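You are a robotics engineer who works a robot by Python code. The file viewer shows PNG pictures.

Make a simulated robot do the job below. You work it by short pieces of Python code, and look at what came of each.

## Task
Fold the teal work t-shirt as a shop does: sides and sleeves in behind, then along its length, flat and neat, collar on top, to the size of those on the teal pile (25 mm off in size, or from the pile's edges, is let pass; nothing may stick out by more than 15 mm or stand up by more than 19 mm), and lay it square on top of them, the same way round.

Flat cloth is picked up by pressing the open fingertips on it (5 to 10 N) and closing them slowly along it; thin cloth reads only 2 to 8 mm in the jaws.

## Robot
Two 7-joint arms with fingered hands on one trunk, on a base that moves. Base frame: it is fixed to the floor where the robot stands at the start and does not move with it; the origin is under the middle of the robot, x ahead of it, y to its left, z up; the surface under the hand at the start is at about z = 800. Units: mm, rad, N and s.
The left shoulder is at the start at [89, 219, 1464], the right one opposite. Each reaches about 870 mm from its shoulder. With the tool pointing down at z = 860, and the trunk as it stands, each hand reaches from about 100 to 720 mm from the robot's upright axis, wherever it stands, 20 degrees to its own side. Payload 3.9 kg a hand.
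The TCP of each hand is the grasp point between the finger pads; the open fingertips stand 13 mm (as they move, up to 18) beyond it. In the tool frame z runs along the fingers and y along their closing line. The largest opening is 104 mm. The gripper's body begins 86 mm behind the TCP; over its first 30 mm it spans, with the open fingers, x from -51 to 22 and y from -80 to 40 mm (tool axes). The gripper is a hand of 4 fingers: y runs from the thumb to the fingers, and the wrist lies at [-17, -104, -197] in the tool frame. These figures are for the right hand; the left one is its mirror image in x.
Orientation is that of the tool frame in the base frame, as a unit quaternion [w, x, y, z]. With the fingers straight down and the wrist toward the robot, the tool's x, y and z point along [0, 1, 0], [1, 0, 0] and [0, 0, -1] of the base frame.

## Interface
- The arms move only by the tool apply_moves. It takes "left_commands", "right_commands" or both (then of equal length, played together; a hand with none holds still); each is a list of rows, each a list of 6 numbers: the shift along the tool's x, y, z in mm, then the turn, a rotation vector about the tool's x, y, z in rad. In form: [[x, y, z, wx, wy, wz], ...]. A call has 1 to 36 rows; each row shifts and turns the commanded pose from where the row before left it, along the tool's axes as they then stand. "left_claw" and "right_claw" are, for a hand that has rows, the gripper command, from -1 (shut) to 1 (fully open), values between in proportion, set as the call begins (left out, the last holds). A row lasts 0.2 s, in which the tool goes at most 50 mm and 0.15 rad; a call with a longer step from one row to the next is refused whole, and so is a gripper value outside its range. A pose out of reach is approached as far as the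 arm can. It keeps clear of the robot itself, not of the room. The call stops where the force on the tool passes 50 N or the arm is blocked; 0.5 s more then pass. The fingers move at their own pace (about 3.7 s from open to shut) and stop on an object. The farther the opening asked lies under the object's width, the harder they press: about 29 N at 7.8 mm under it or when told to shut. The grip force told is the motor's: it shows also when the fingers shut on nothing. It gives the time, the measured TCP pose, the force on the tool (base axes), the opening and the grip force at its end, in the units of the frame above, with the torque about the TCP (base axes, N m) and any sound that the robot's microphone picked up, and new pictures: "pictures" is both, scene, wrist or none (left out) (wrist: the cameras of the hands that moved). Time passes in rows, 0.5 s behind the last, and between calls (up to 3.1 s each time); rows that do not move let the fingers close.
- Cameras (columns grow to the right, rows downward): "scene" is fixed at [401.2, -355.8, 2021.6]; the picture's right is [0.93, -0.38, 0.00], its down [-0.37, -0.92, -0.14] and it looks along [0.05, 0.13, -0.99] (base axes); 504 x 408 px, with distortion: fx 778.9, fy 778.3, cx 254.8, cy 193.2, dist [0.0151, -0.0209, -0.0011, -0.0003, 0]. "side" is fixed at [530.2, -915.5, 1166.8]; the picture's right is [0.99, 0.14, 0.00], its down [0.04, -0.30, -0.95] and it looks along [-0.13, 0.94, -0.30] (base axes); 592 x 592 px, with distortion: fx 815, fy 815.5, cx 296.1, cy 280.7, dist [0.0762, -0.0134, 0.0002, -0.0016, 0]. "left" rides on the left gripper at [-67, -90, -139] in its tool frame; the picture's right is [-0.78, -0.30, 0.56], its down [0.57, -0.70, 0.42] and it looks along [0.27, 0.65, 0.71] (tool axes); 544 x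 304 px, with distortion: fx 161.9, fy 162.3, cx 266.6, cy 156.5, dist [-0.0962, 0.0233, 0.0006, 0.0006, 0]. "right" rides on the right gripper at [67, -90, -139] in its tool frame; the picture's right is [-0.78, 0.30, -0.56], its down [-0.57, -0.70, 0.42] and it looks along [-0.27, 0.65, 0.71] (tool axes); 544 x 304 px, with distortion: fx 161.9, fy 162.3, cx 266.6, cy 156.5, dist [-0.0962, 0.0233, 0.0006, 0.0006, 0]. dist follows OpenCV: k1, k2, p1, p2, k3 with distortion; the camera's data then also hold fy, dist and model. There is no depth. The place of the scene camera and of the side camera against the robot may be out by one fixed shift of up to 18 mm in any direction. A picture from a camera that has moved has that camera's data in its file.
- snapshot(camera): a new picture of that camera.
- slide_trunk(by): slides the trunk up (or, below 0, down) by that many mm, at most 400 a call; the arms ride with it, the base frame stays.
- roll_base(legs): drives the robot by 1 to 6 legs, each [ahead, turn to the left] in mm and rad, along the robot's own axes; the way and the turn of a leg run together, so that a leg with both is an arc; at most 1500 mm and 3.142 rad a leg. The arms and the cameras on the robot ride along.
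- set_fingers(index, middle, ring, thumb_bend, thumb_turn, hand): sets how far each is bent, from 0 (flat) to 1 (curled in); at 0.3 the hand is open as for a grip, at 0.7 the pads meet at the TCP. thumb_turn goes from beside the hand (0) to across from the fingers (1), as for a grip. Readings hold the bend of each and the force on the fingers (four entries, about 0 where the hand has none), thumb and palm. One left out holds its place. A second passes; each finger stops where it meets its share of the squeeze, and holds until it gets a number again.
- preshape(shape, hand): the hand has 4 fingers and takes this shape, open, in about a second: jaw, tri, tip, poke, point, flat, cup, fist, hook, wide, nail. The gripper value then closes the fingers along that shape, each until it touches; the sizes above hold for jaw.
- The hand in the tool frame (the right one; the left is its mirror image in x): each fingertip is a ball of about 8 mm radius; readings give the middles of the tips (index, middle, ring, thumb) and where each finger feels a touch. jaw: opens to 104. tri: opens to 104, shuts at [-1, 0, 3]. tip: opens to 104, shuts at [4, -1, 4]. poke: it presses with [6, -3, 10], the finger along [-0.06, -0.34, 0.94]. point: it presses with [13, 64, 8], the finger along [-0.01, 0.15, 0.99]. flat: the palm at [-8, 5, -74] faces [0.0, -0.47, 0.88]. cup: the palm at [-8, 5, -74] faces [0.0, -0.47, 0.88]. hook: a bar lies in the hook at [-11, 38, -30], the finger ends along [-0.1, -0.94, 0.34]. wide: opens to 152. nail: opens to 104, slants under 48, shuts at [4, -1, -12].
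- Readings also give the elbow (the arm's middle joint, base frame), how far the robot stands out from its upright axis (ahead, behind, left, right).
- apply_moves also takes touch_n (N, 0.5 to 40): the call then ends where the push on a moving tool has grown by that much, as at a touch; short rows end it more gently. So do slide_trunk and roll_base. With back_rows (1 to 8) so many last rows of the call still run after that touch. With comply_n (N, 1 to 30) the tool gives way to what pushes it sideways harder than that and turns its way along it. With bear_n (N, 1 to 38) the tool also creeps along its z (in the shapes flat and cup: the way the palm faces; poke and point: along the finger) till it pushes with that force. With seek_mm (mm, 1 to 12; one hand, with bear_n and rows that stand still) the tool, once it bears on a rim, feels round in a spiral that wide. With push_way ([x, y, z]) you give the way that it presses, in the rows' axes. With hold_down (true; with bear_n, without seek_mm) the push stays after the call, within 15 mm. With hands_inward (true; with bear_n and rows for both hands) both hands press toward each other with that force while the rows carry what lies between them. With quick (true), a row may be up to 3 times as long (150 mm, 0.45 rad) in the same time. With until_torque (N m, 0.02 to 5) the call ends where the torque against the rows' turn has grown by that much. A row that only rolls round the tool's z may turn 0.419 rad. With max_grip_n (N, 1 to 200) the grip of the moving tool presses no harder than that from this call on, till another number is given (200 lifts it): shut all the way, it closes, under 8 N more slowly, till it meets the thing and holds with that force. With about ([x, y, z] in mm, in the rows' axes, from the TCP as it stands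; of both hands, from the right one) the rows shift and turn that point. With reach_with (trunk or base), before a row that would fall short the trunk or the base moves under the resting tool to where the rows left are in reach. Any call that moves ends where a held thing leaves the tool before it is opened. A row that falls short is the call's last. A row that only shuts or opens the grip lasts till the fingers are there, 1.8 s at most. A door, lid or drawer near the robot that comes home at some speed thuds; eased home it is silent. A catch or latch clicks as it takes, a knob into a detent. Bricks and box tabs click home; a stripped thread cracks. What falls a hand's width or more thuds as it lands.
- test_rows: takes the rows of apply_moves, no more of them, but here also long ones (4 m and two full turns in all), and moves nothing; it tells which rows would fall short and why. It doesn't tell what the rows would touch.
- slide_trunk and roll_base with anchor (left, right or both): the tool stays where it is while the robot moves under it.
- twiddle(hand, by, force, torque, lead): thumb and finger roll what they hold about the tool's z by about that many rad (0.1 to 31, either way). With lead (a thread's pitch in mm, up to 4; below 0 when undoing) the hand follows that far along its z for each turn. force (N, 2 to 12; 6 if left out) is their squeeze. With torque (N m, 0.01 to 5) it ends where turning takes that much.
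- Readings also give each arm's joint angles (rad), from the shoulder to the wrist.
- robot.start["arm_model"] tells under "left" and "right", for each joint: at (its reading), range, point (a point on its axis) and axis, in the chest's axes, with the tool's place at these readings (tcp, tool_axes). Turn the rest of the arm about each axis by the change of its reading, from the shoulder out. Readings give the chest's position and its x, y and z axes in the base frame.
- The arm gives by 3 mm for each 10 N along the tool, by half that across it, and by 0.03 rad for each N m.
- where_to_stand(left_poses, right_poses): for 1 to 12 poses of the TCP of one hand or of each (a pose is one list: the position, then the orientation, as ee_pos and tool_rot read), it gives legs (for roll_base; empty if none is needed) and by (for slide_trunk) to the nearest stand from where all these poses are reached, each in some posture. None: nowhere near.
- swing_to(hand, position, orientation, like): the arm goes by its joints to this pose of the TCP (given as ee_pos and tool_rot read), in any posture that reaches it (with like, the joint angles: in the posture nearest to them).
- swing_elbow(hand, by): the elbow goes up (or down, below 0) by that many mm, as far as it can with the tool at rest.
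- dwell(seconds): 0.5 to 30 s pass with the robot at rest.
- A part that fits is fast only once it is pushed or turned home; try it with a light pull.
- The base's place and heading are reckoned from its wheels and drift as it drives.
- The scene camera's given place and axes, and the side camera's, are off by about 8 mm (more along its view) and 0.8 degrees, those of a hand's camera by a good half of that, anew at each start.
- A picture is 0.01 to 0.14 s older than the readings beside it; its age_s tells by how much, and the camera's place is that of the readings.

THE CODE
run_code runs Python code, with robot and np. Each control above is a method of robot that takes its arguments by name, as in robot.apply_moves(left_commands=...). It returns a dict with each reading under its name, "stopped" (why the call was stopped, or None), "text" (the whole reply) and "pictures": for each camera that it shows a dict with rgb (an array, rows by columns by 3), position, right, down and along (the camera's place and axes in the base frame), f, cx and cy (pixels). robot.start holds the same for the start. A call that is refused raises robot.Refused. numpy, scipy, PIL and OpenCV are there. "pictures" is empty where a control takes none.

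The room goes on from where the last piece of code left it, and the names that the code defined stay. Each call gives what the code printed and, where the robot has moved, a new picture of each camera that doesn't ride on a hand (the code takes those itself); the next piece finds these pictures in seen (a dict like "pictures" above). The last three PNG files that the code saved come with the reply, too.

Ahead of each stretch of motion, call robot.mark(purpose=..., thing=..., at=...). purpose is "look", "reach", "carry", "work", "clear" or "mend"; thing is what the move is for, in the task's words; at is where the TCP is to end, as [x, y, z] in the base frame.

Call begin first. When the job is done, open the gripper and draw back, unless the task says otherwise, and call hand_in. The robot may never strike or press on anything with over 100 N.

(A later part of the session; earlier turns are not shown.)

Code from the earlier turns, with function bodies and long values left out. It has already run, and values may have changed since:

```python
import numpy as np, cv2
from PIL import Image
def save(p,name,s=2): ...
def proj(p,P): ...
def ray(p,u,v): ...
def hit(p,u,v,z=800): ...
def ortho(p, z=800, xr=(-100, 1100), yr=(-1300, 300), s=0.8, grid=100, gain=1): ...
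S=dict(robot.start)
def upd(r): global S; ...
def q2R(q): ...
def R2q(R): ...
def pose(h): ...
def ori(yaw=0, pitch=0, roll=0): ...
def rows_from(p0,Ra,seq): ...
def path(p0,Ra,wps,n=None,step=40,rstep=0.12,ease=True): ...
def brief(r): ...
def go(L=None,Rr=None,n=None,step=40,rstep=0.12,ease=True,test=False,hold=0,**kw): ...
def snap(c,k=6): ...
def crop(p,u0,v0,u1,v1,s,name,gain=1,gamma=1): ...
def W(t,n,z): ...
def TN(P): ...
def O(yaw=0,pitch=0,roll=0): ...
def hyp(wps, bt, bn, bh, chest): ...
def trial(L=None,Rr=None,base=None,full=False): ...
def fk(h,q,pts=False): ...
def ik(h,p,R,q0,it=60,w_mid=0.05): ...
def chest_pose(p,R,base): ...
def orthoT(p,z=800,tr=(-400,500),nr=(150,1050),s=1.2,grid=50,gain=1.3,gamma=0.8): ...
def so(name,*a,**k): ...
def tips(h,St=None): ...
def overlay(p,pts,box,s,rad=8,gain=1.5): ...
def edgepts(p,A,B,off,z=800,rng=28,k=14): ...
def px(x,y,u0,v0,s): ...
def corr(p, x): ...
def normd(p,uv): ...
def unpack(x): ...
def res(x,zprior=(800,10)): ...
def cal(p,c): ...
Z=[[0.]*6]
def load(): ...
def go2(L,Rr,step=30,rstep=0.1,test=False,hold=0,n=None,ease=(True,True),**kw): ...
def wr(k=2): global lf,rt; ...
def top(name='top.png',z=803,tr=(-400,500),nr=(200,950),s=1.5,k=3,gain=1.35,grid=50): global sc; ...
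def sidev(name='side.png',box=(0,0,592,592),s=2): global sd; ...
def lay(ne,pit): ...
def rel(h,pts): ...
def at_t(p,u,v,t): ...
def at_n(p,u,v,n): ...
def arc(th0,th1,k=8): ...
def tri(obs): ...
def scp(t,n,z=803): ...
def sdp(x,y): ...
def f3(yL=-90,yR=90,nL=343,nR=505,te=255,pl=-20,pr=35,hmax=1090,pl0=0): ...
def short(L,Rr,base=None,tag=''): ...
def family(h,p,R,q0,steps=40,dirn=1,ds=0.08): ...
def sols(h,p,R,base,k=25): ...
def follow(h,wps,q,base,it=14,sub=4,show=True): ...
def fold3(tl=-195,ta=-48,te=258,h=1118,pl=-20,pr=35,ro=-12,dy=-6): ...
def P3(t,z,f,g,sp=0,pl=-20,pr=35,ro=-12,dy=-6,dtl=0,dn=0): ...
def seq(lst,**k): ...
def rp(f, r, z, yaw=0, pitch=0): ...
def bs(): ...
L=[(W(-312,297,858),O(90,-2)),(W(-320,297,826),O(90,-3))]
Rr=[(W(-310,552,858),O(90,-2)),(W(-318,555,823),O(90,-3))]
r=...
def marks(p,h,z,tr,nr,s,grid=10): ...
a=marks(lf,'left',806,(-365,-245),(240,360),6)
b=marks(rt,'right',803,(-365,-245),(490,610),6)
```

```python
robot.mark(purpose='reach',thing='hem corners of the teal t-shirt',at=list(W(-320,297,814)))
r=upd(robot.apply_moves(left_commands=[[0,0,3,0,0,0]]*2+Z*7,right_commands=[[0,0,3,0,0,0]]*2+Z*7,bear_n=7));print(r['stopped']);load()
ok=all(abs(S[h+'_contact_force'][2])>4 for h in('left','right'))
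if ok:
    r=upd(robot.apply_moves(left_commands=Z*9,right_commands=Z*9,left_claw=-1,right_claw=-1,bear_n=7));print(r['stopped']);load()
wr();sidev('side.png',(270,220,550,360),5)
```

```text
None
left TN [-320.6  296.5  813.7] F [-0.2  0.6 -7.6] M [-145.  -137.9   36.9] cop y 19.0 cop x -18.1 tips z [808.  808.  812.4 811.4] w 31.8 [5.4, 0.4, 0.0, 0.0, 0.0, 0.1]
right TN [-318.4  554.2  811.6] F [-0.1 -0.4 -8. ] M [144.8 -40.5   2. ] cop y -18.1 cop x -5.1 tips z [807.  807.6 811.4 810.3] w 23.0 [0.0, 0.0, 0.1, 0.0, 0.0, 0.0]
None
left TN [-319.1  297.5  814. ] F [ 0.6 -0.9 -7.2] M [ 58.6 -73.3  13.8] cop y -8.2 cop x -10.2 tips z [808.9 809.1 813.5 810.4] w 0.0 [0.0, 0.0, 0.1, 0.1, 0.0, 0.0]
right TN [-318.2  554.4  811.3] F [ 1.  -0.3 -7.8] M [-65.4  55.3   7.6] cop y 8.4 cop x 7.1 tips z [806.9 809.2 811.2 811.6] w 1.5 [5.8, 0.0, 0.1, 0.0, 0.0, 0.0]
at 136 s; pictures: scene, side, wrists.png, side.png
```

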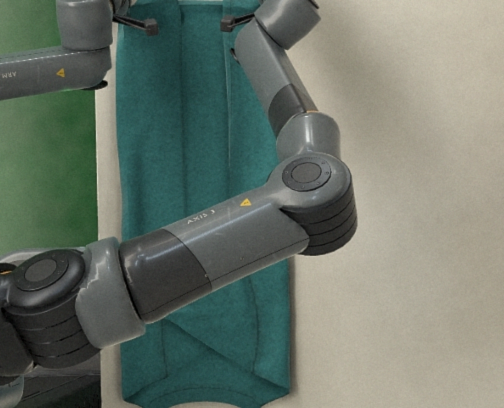

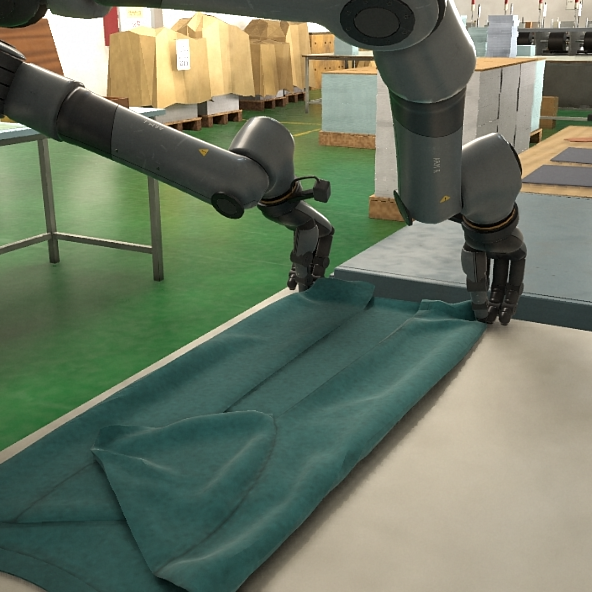

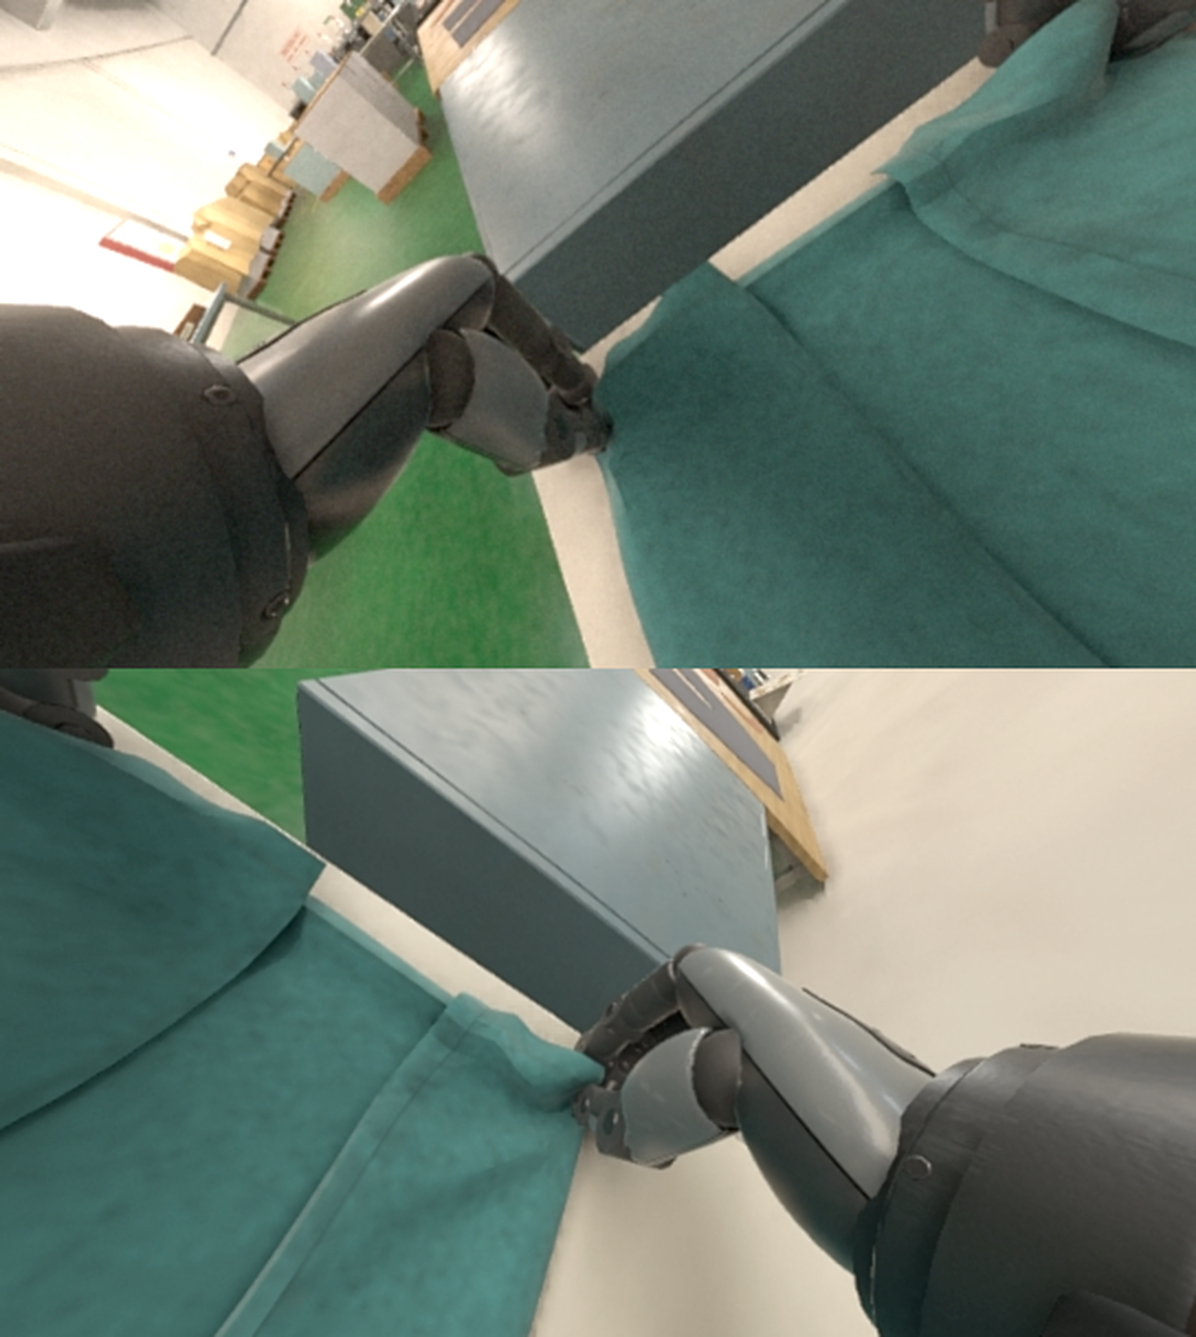

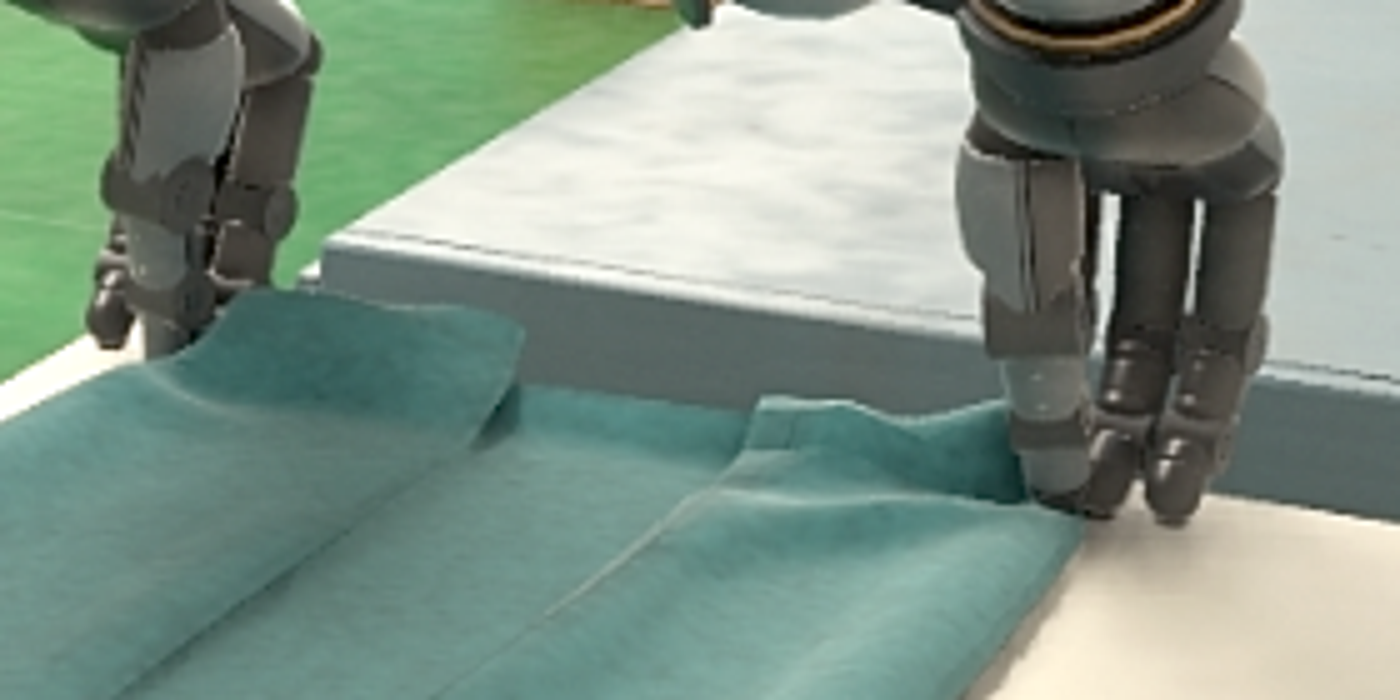

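```python
top(z=808,tr=(-380,400),nr=(220,640),s=2,grid=50)
b=bs()
print(TN(pose('left')[0]),TN(pose('right')[0]))
for h in('left','right'):print(h,S[h+'_joints'] if h+'_joints' in S else [k for k in S.keys() if 'joint' in k])
```

```text
base t,n [261.3  81.8] heading 90.2 chest 1221.9
[-319.1  297.5  814. ] [-318.2  554.4  811.3]
left ['left_joint angles', 'right_joint angles', "right joints allow a turn about the tool's z of", "left joints allow a turn about the tool's z of"]
right ['left_joint angles', 'right_joint angles', "right joints allow a turn about the tool's z of", "left joints allow a turn about the tool's z of"]
at 136 s; pictures: top.png
```

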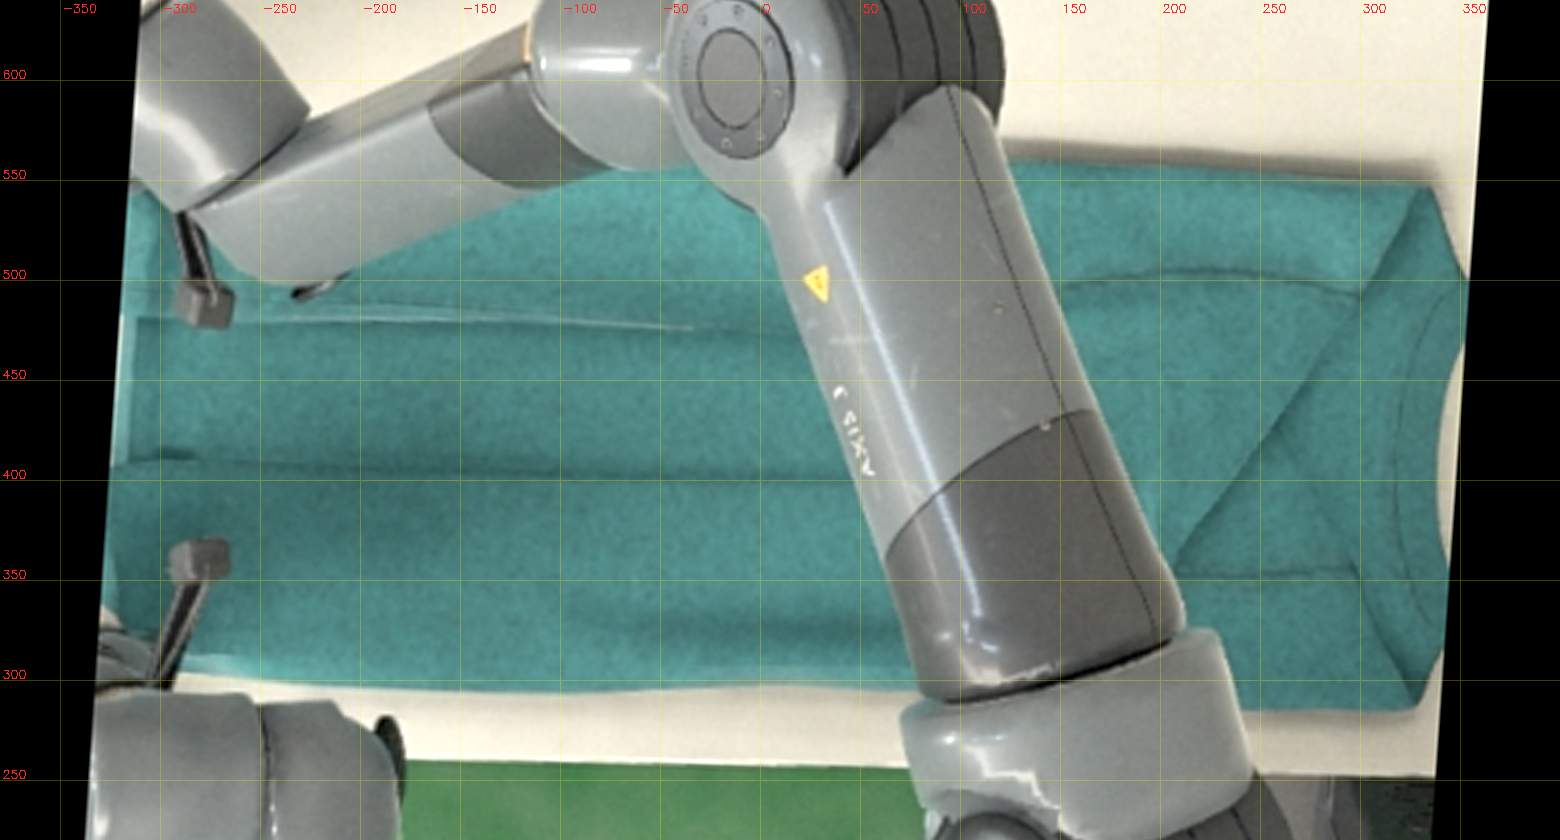

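```python
robot.mark(purpose='work',thing='teal t-shirt: fold along its length',at=list(W(-245,297,895)))
L=[(W(-312,297,830),O(90,0)),(W(-245,297,897),O(90,10))]
Rr=[(W(-311,555,828),O(90,0)),(W(-244,555,895),O(90,10))]
r=go2(L,Rr,step=20,test=True)
if 'every row' in r['text']:
    r=go2(L,Rr,step=20)
    wr();sidev('side.png',(200,170,550,400),4)
```

```text
8 every row is in reach
rows 8 stopped None t 138.5
left TN [-246.6  296.3  892.8] F [ 0.3 -0.   0.2] M [ -7.4 -54.9  20.9] cop y None cop x None tips z [890.3 888.4 892.2 886.8] w 0.0 [0.0, 0.0, 0.0, 0.0, 0.2, 0.1]
right TN [-243.7  555.1  889.4] F [0.7 0.1 0.3] M [  8.2 -73.9  38.4] cop y None cop x None tips z [886.1 888.  888.7 889.2] w 0.0 [0.1, 0.1, 0.1, 0.1, 0.1, 0.1]
at 139 s; pictures: scene, side, wrists.png, side.png
```

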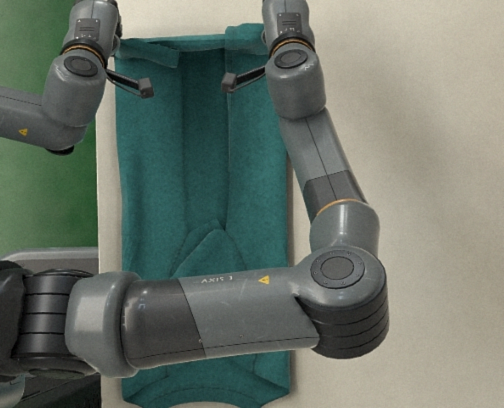

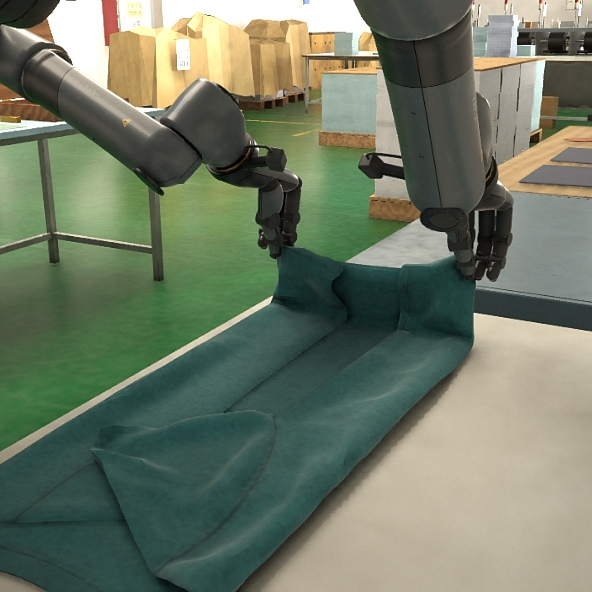

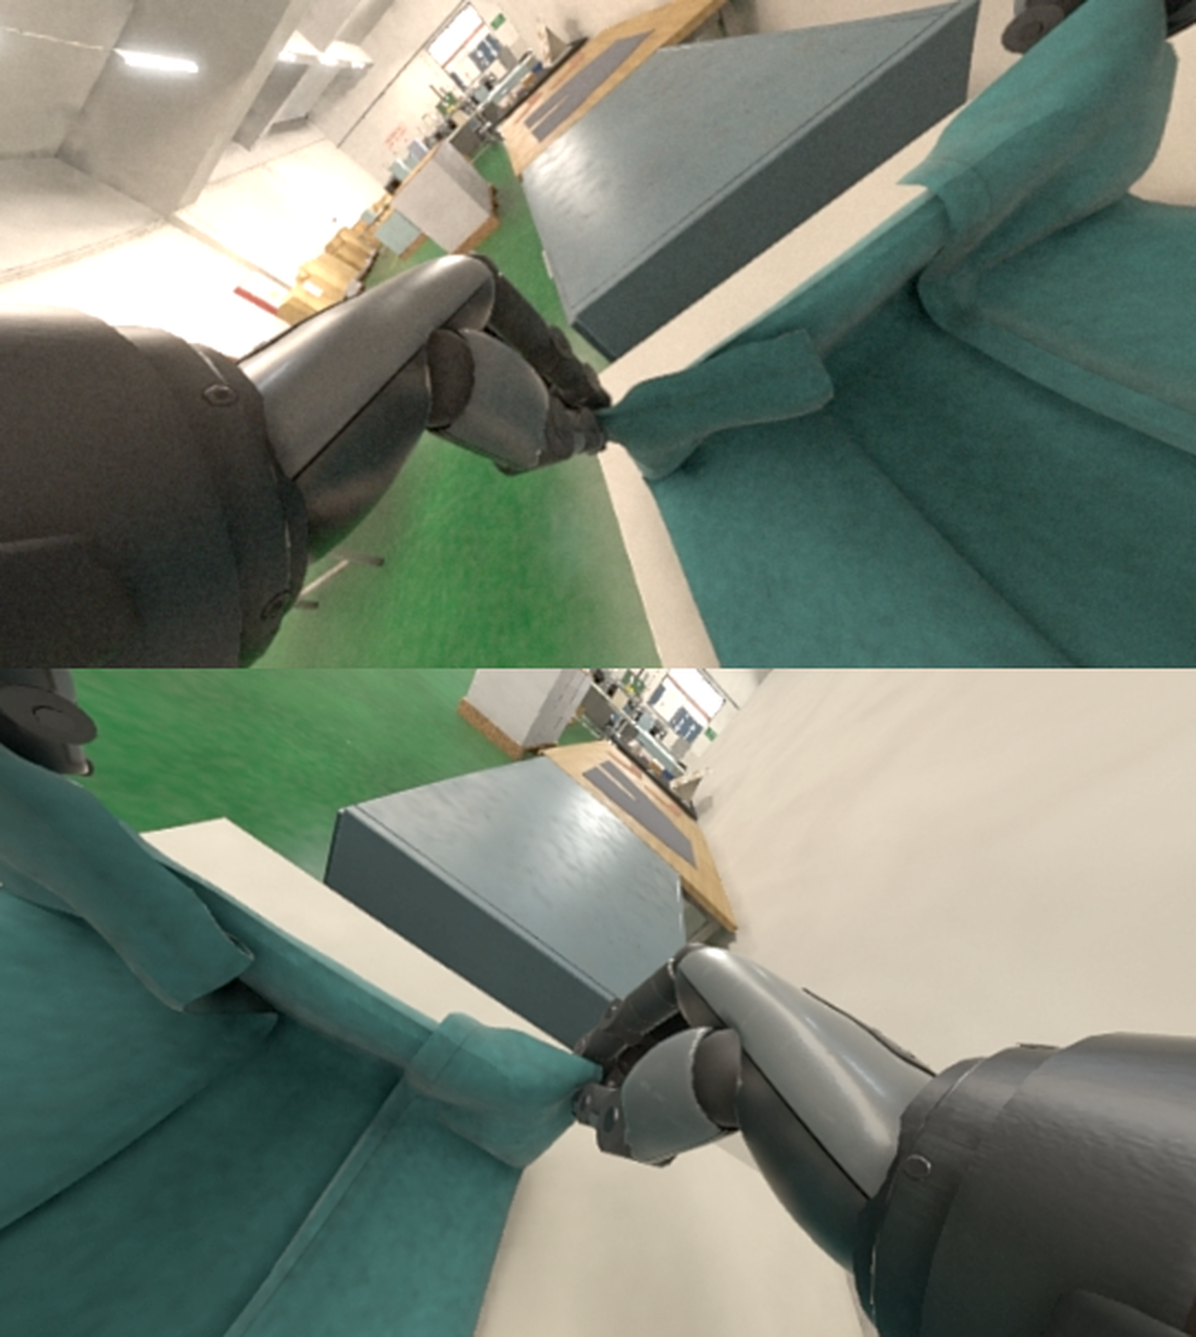

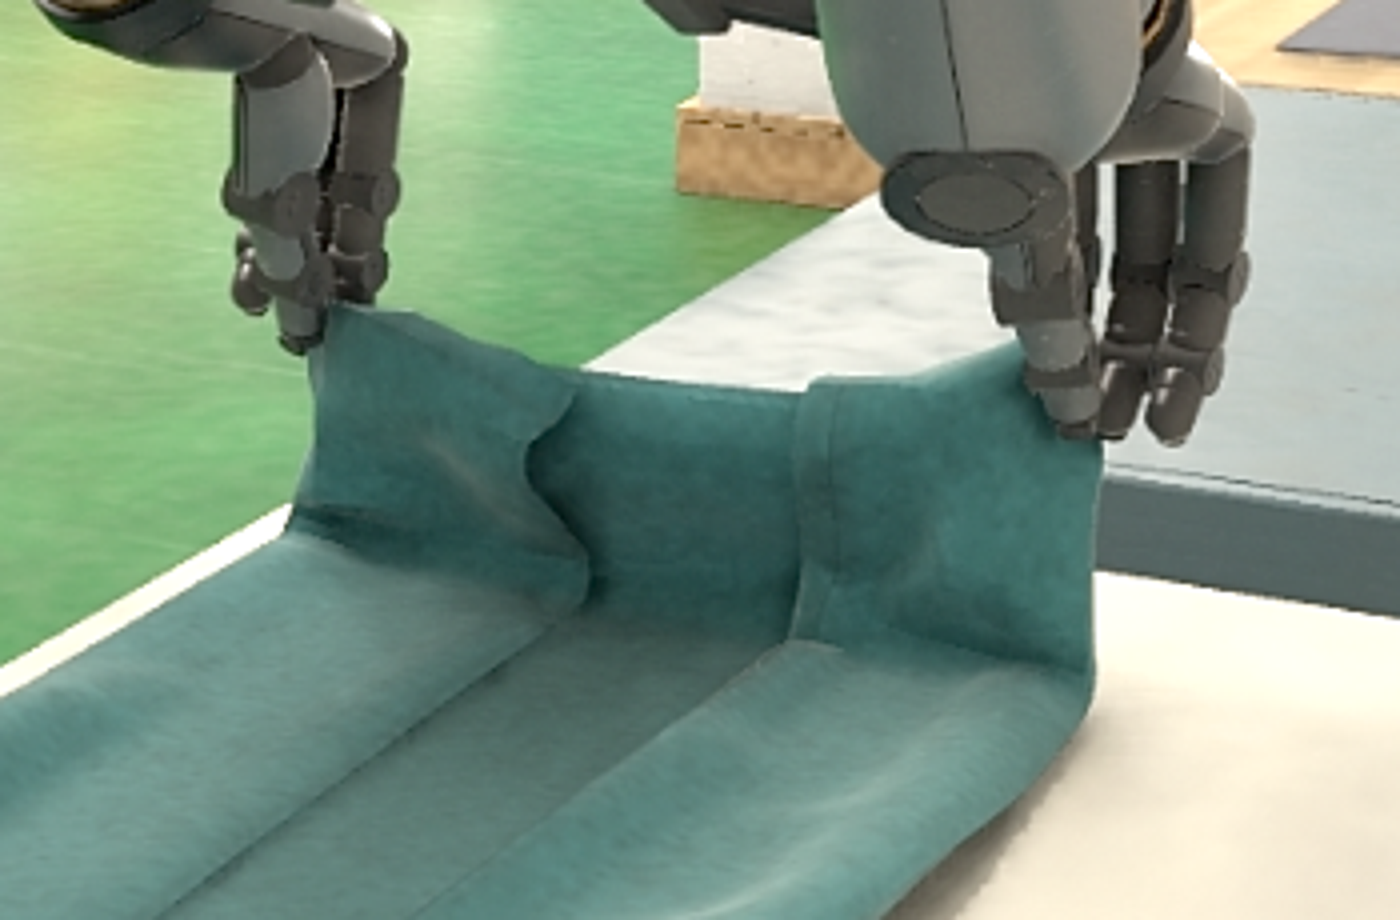

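```python
robot.mark(purpose='work',thing='teal t-shirt: fold along its length',at=list(W(-109,297,1028)))
L=[(W(-180,296.5,960),O(90,20)),(W(-109,296.5,1028),O(90,30))]
Rr=[(W(-178,556,958),O(90,20)),(W(-108,556.5,1026),O(90,30))]
r=go2(L,Rr,step=20,test=True)
if 'every row' in r['text']:
    r=go2(L,Rr,step=20)
    wr();sidev('side.png',(100,0,560,460),3)
    for h in('left','right'):print(S[h+'_joint angles'],TN(S[h+'_elbow']) if h+'_elbow' in S else None)
```

```text
12 every row is in reach
rows 12 stopped None t 142.7
left TN [-108.2  296.7 1027.5] F [-0.2 -0.   0.4] M [-12.7 -15.3  14.3] cop y None cop x None tips z [1027.1 1025.2 1026.5 1019.4] w 0.0 [0.0, 0.1, 0.1, 0.0, 0.0, 0.1]
right TN [-108.5  556.8 1027. ] F [ 0.8 -0.5  0.3] M [-101.8  -44.5   43.1] cop y None cop x None tips z [1028.1 1026.8 1026.5 1026.3] w 0.0 [0.0, 0.0, 0.1, 0.0, 0.0, 0.0]
[0.782, -0.192, -1.447, 1.749, -0.49, -2.007, 1.45] [   3.2  -32.7 1018. ]
[-1.161, 0.805, 0.766, 2.498, 1.154, -0.363, 0.042] [ 421.6  489.9 1168. ]
at 143 s; pictures: scene, side, wrists.png, side.png
```

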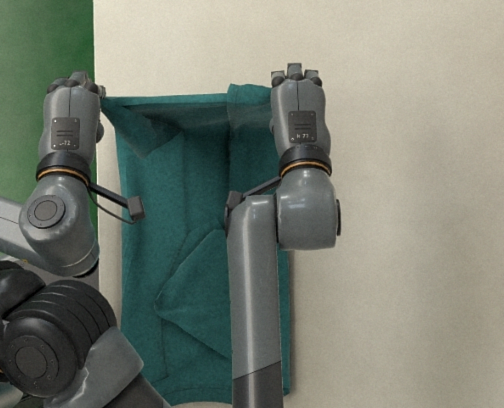

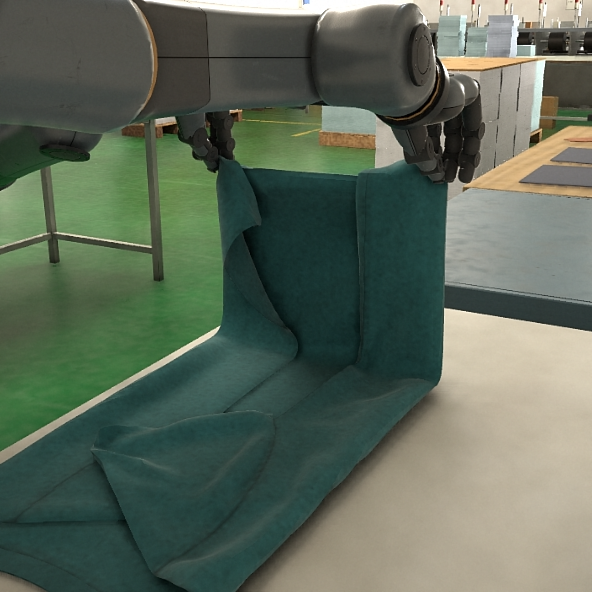

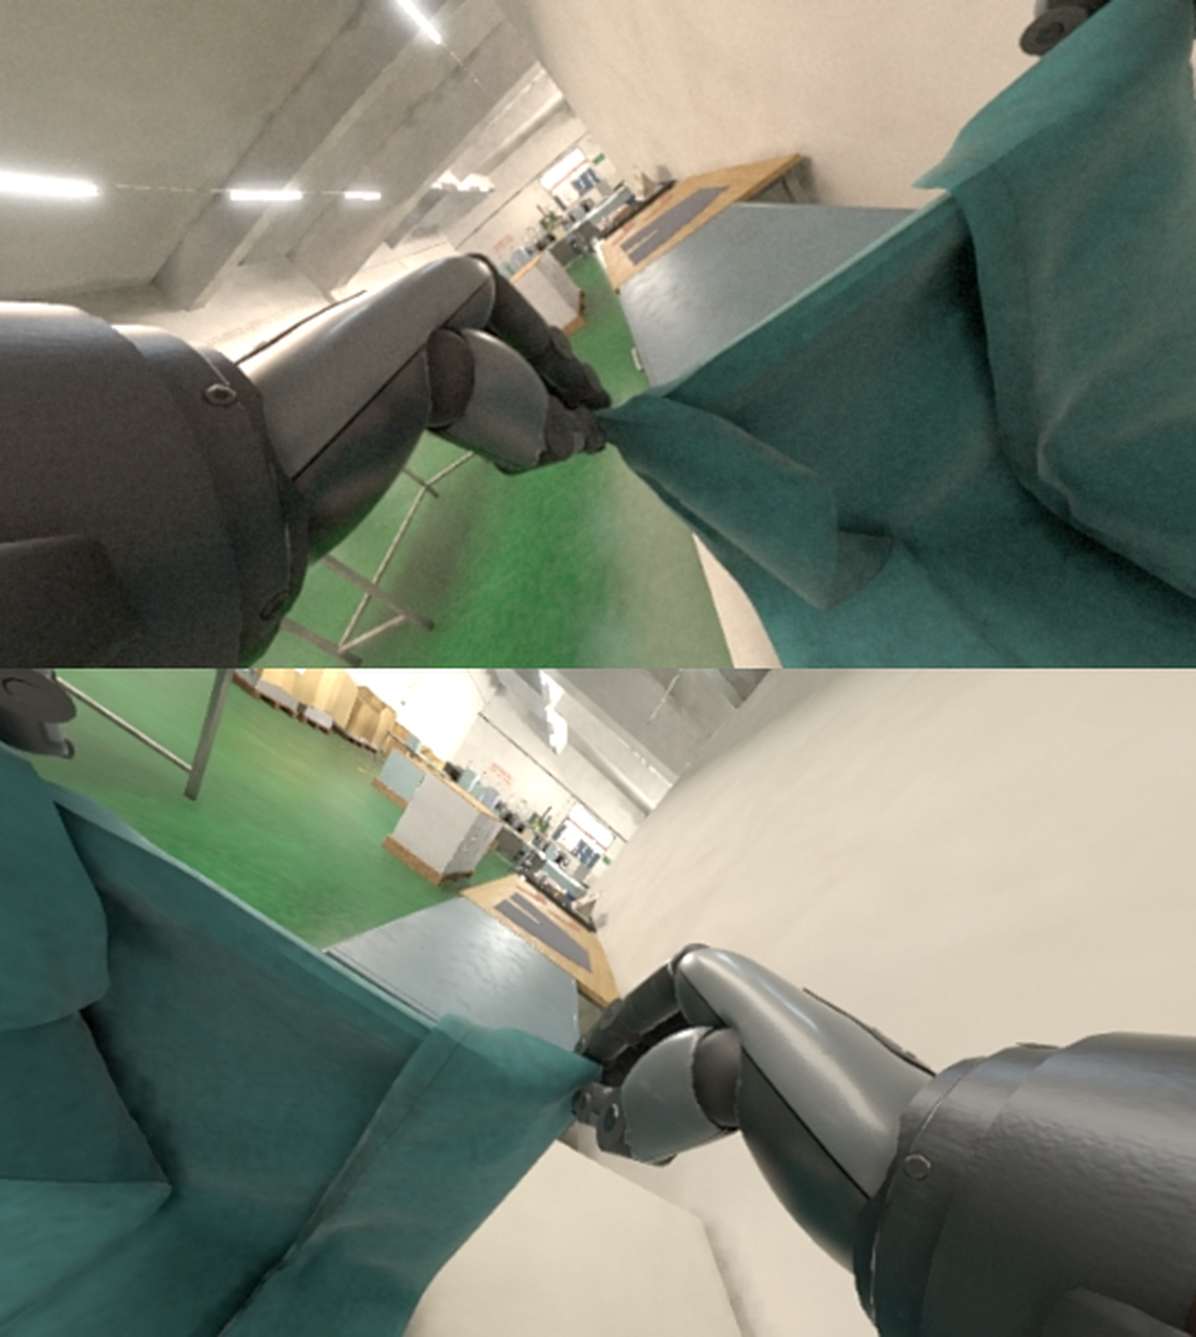

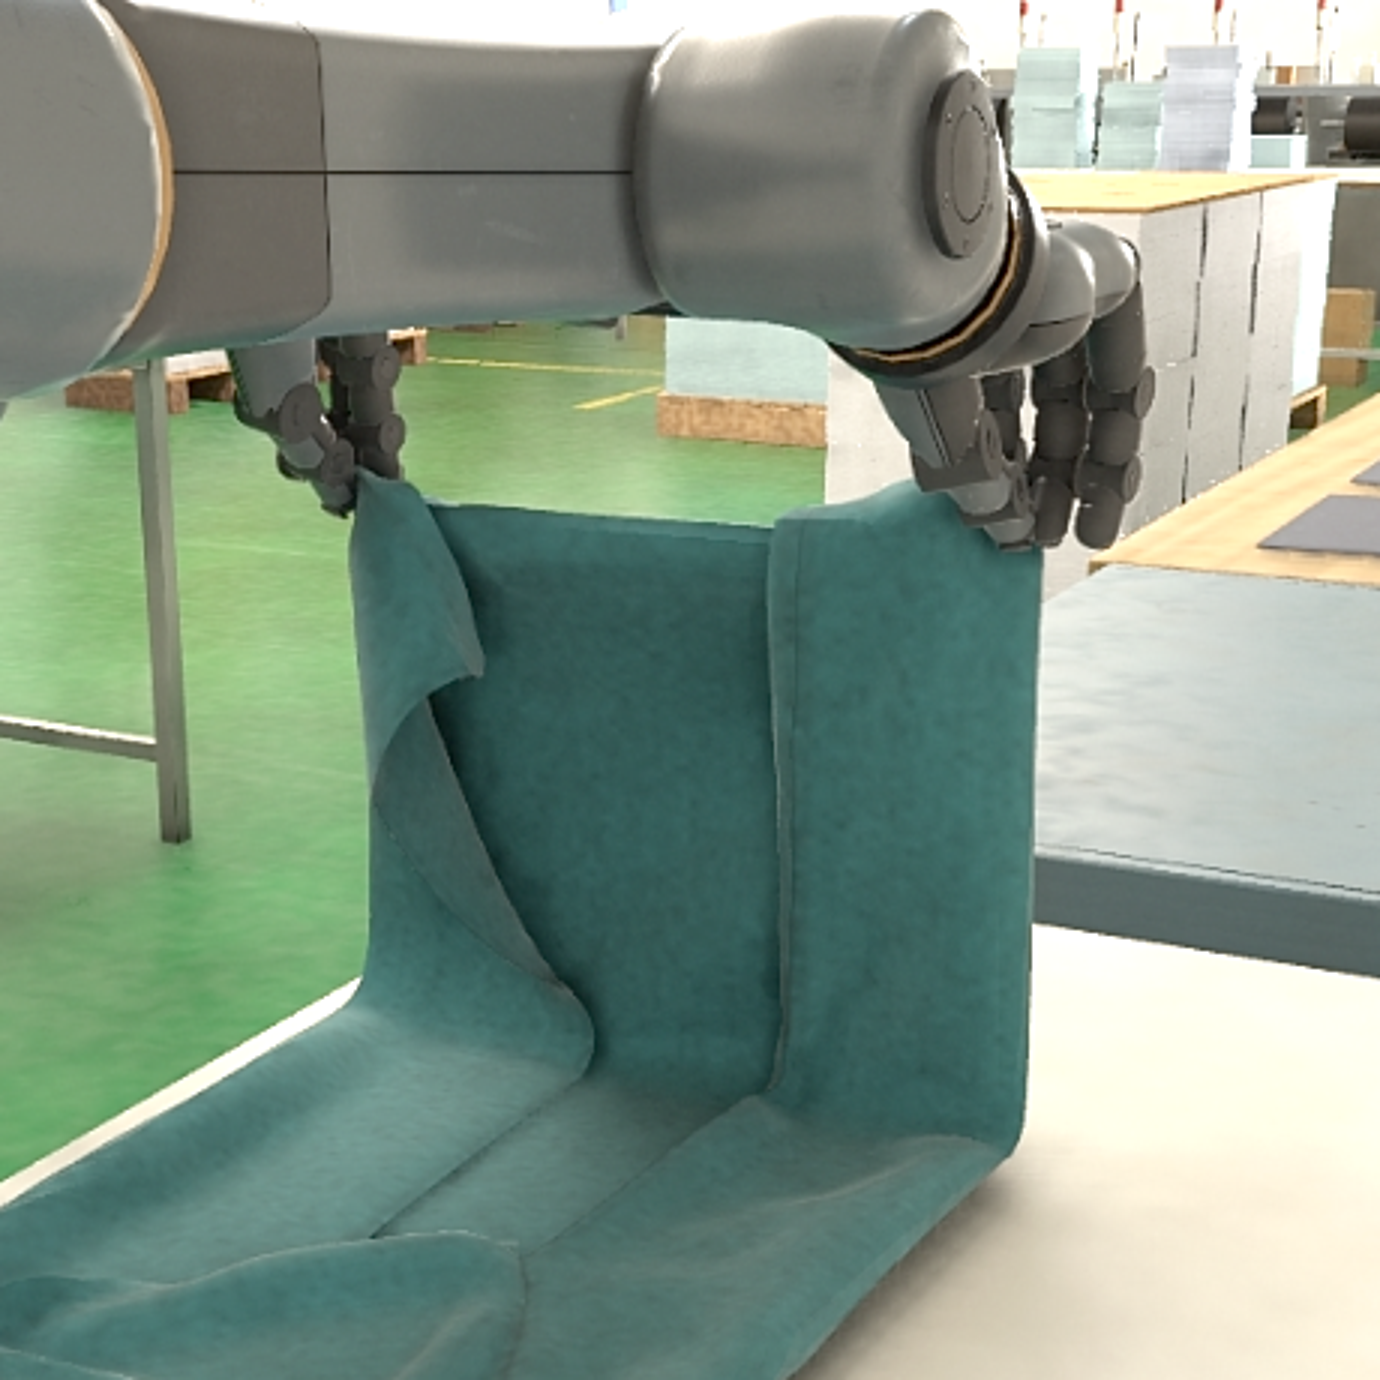

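```python
print(robot.start['arm_model']['left'])
def LR(t,z,pitch,yl=90,yr=90,nl=296.5,nr=556.5,dt=0): return (W(t,nl,z),O(yl,pitch)),(W(t+dt,nr,z),O(yr,pitch))
for bt in (711,):
    base=(bt,82,90.2,1221.9)
    pts=[(2,1028,30),(36,1092,25),(100,1035,20),(170,965,20),(240,895,25),(290,848,30),(313,835,35),(335,835,30)]
    P=[LR(*p) for p in pts]
    short([p[0] for p in P],[p[1] for p in P],base)
    P=[LR(*p,yl=105) for p in pts]
    short([p[0] for p in P],[p[1] for p in P],base)
```

```text
{'at': [1.17426, 0.33283, -1.1102, 1.28194, -2.55481, 1.29783, -1.95407], 'range': [[-1.15192, 2.96706], [-0.40143, 2.56563], [-2.56563, 2.56563], [0.03491, 2.51327], [-2.86234, 2.86234], [-2.00713, 2.00713], [-3.00197, 3.00197]], 'point': [[69.8, 153.8, 0.1], [88.7, 219.6, 12.1], [168.7, 232.2, -19.1], [361.2, 232.7, -88.2], [435.3, 147.9, -98.5], [495.1, -82.1, -130.9], [528.6, -82.2, -174.6]], 'axis': [[0.0, -0.9554, -0.2953], [0.3861, -0.2724, 0.8813], [-0.922, -0.1455, 0.359], [-0.3324, -0.1787, -0.9261], [-0.4532, 0.8914, -0.0094], [0.7347, 0.3794, 0.5623], [-0.6083, 0.0016, 0.7937]], 'slides': [False, False, False, False, False, False, False], 'tcp': [601.2, -99.4, -326.5], 'tool_axes': [[-0.0037, 1.0, -0.0048], [1.0, 0.0037, 0.0081], [0.0081, -0.0048, -1.0]]}
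 (711, 82, 90.2, 1221.9) every row is in reach
 (711, 82, 90.2, 1221.9) left: row 1, 2, 6, 7, 8 (row 1: the arm would meet the robot's body; short by 23.0 mm and 0.017 rad
at 143 s; pictures: scene, side
```

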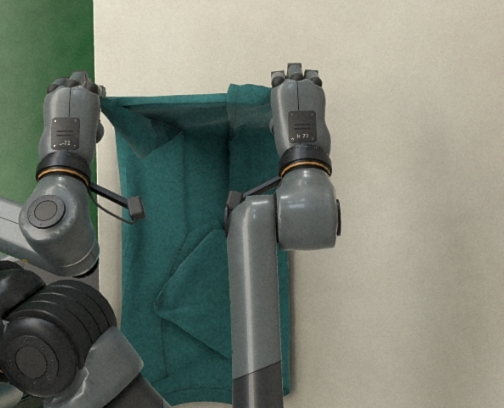

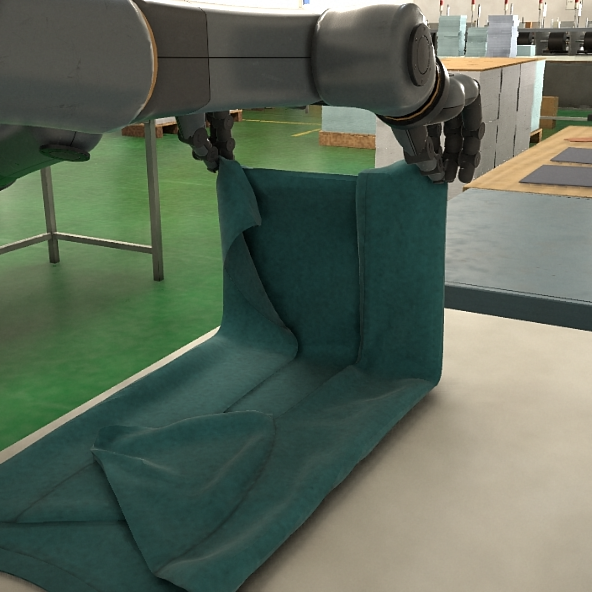

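```python
robot.mark(purpose='work',thing='teal t-shirt: fold along its length',at=list(W(2,297,1028)))
r=upd(robot.roll_base(legs=[[-110,0]]));print(r['stopped']);load();bs()
if r['stopped'] is None:
    r=upd(robot.roll_base(legs=[[-335,0]],anchor='both'));print(r['stopped'],r['text'][:400]);load();bs()
for h in('left','right'):print(S[h+'_joint angles'],TN(S[h+'_elbow']))
wr();sidev('side.png',(0,0,560,592),2.2)
```

```text
None
left TN [   1.2  297.3 1028.4] F [ 0.  -0.2  0.5] M [-25.9 -63.   21.3] cop y None cop x None tips z [1028.  1026.2 1027.4 1020.3] w 0.0 [0.0, 0.0, 0.0, 0.1, 0.1, 0.1]
right TN [   1.2  557.4 1027.3] F [ 0.8 -0.5  0.1] M [-86.3 -58.5  35. ] cop y None cop x None tips z [1028.4 1027.1 1026.8 1026.6] w 0.0 [0.0, 0.0, 0.0, 0.0, 0.1, 0.0]
base t,n [369.3  83.7] heading 90.4 chest 1221.5
None clock: 152.8
left_ee_pos: [278.9, -100.5, 1028.6]
left_tool_rot: [0.047, 0.163, 0.952, 0.255]
left_contact_force: [-0.1, -0.1, -0.4]
left_torque: [0.02, -0.04, -0.02]
left_width: 0.0
left_gripper_force: 29.4
left_shape: jaw
left_bend: [0.7, 0.7, 0.72, 0.7, 1.0]
left_finger forces: [0.0, 0.0, 0.1, 0.0, 0.0, 0.0]
left_fingertips: [[-7.0, 4.8, 3.3], [11.6, 4.8, 5.3], [28.9, -0.9, 0.5], [3.4, -10.1, 2
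left TN [   1.6  296.5 1028.6] F [ 0.1 -0.3  0.3] M [-32.1 -37.    2. ] cop y None cop x None tips z [1028.2 1026.3 1027.5 1021.6] w 0.0 [0.0, 0.0, 0.1, 0.0, 0.0, 0.0]
right TN [   1.5  556.4 1026.2] F [ 0.6 -0.3  0.5] M [-105.2  -47.4   29.9] cop y None cop x None tips z [1027.3 1025.6 1025.7 1025.5] w 0.0 [0.1, 0.0, 0.0, 0.0, 0.0, 0.1]
base t,n [703.3  88.4] heading 90.0 chest 1220.9
[1.208, -0.169, -1.047, 0.836, -0.168, -1.155, 1.428] [ 380.3  -10.8 1117.9]
[0.297, 1.031, -0.141, 1.58, 0.778, -0.597, 0.311] [ 535.1  547.  1087.2]
Traceback (most recent call last):
  File "code69", line 7, in <module>
    wr();sidev('side.png',(0,0,560,592),2.2)
         ~~~~~^^^^^^^^^^^^^^^^^^^^^^^^^^^^^^
  File "code23", line 7, in sidev
    sd=cal(snap('side',3),'side');crop(sd,*box,s,name,1.3,0.75)
                                  ~~~~^^^^^^^^^^^^^^^^^^^^^^^^^
  File "code5", line 9, in crop
    Image.fromarray(im).resize(((u1-u0)*s,(v1-v0)*s),Image.BICUBIC).save(name)
    ~~~~~~~~~~~~~~~~~~~~~~~~~~^^^^^^^^^^^^^^^^^^^^^^^^^^^^^^^^^^^^^
TypeError: 'float' object cannot be interpreted as an integer
at 153 s; pictures: scene, side, wrists.png
```

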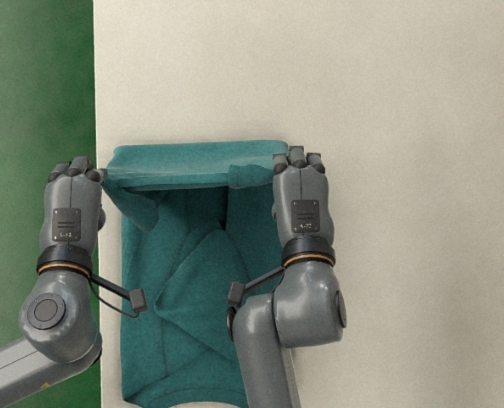

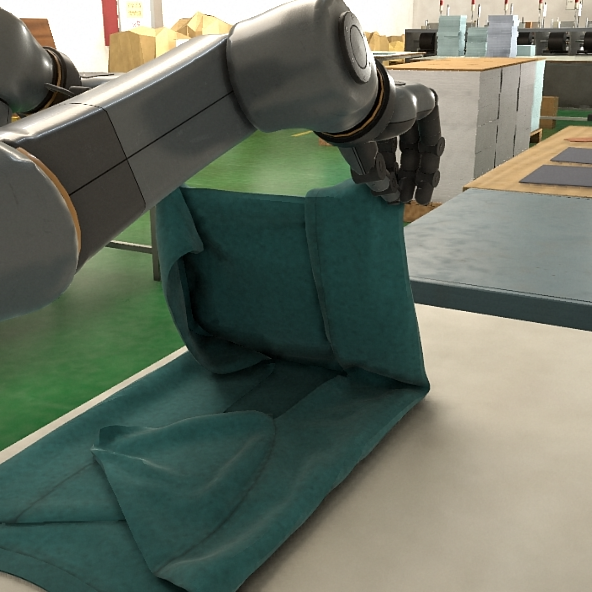

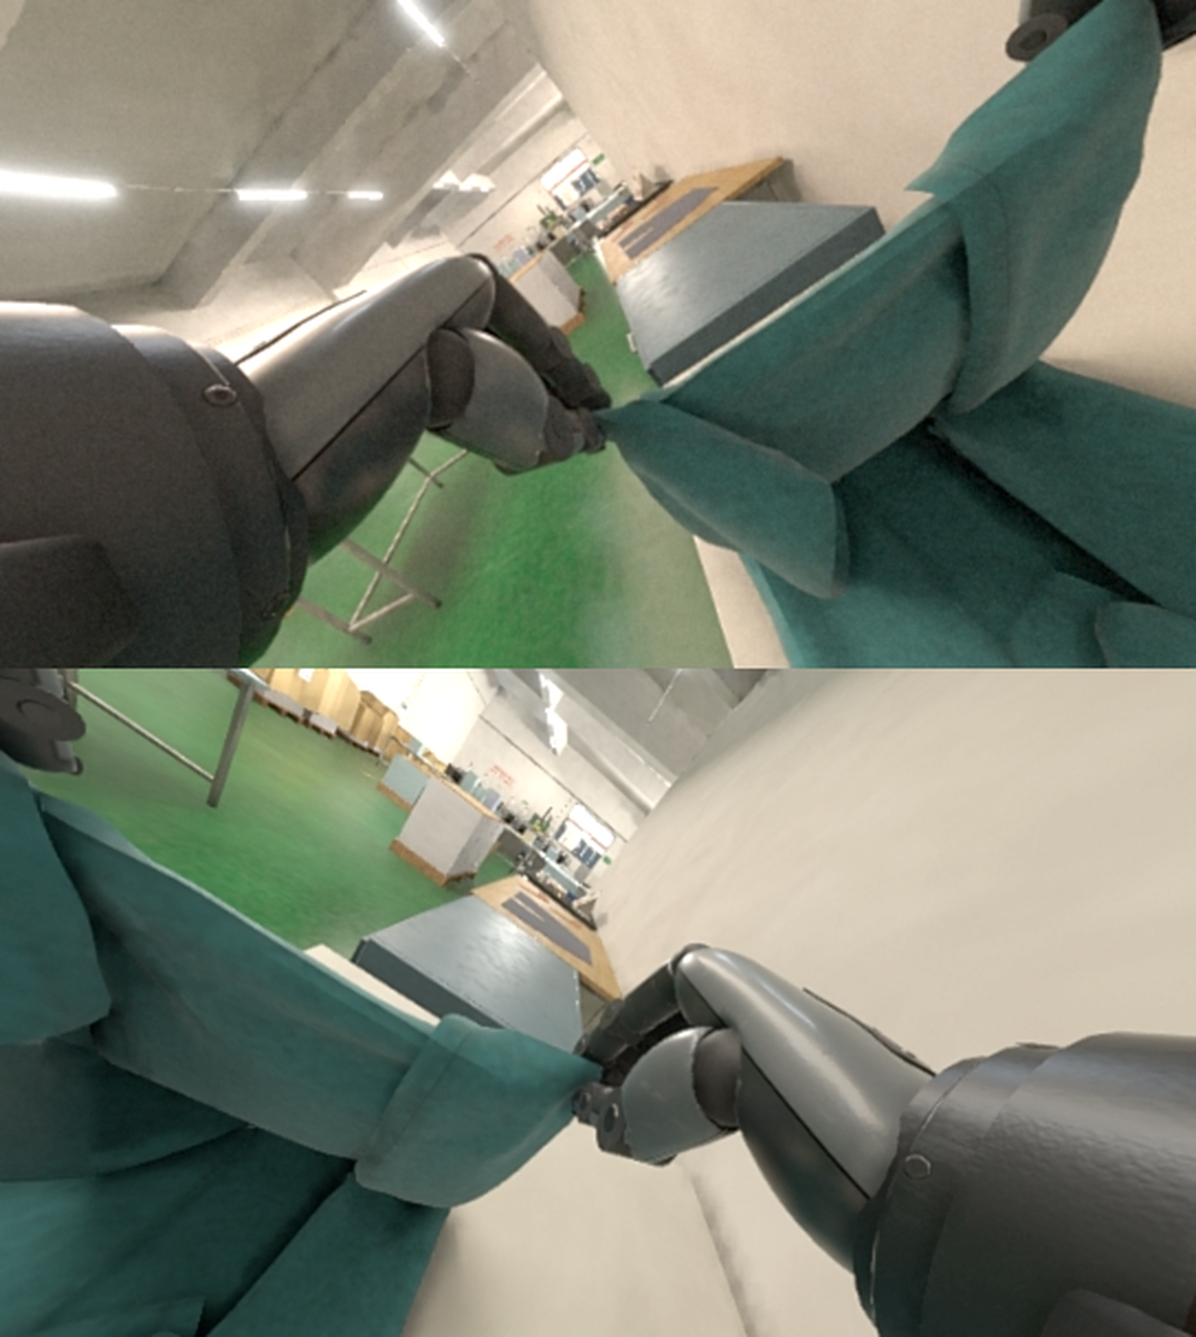

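```python
sidev('side.png',(120,150,460,430),4)
top(z=808,tr=(-200,400),nr=(200,640),s=2.5,grid=50)
for p in [(0,1127,25),(10,1127,15),(20,1125,10),(60,1080,10),(60,1080,0),(120,1020,5),(120,1020,0),(200,940,0)]:
    for yl in (90,100):
        P=LR(*p,yl=yl);short([P[0]],[P[1]],None,str((p,yl)))
```

```text
((0, 1127, 25), 90) None every row is in reach
((0, 1127, 25), 100) None every row is in reach
((10, 1127, 15), 90) None every row is in reach
((10, 1127, 15), 100) None left: row 1 (row 1: the arm would meet the robot's body; short by 18.0 mm and 0.052 rad
((20, 1125, 10), 90) None every row is in reach
((20, 1125, 10), 100) None left: row 1 (row 1: the arm would meet the robot's body; short by 19.0 mm and 0.07 rad
((60, 1080, 10), 90) None every row is in reach
((60, 1080, 10), 100) None every row is in reach
((60, 1080, 0), 90) None every row is in reach
((60, 1080, 0), 100) None every row is in reach
((120, 1020, 5), 90) None every row is in reach
((120, 1020, 5), 100) None every row is in reach
((120, 1020, 0), 90) None every row is in reach
((120, 1020, 0), 100) None every row is in reach
((200, 940, 0), 90) None every row is in reach
((200, 940, 0), 100) None every row is in reach
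at 153 s; pictures: scene, side, side.png, top.png
```

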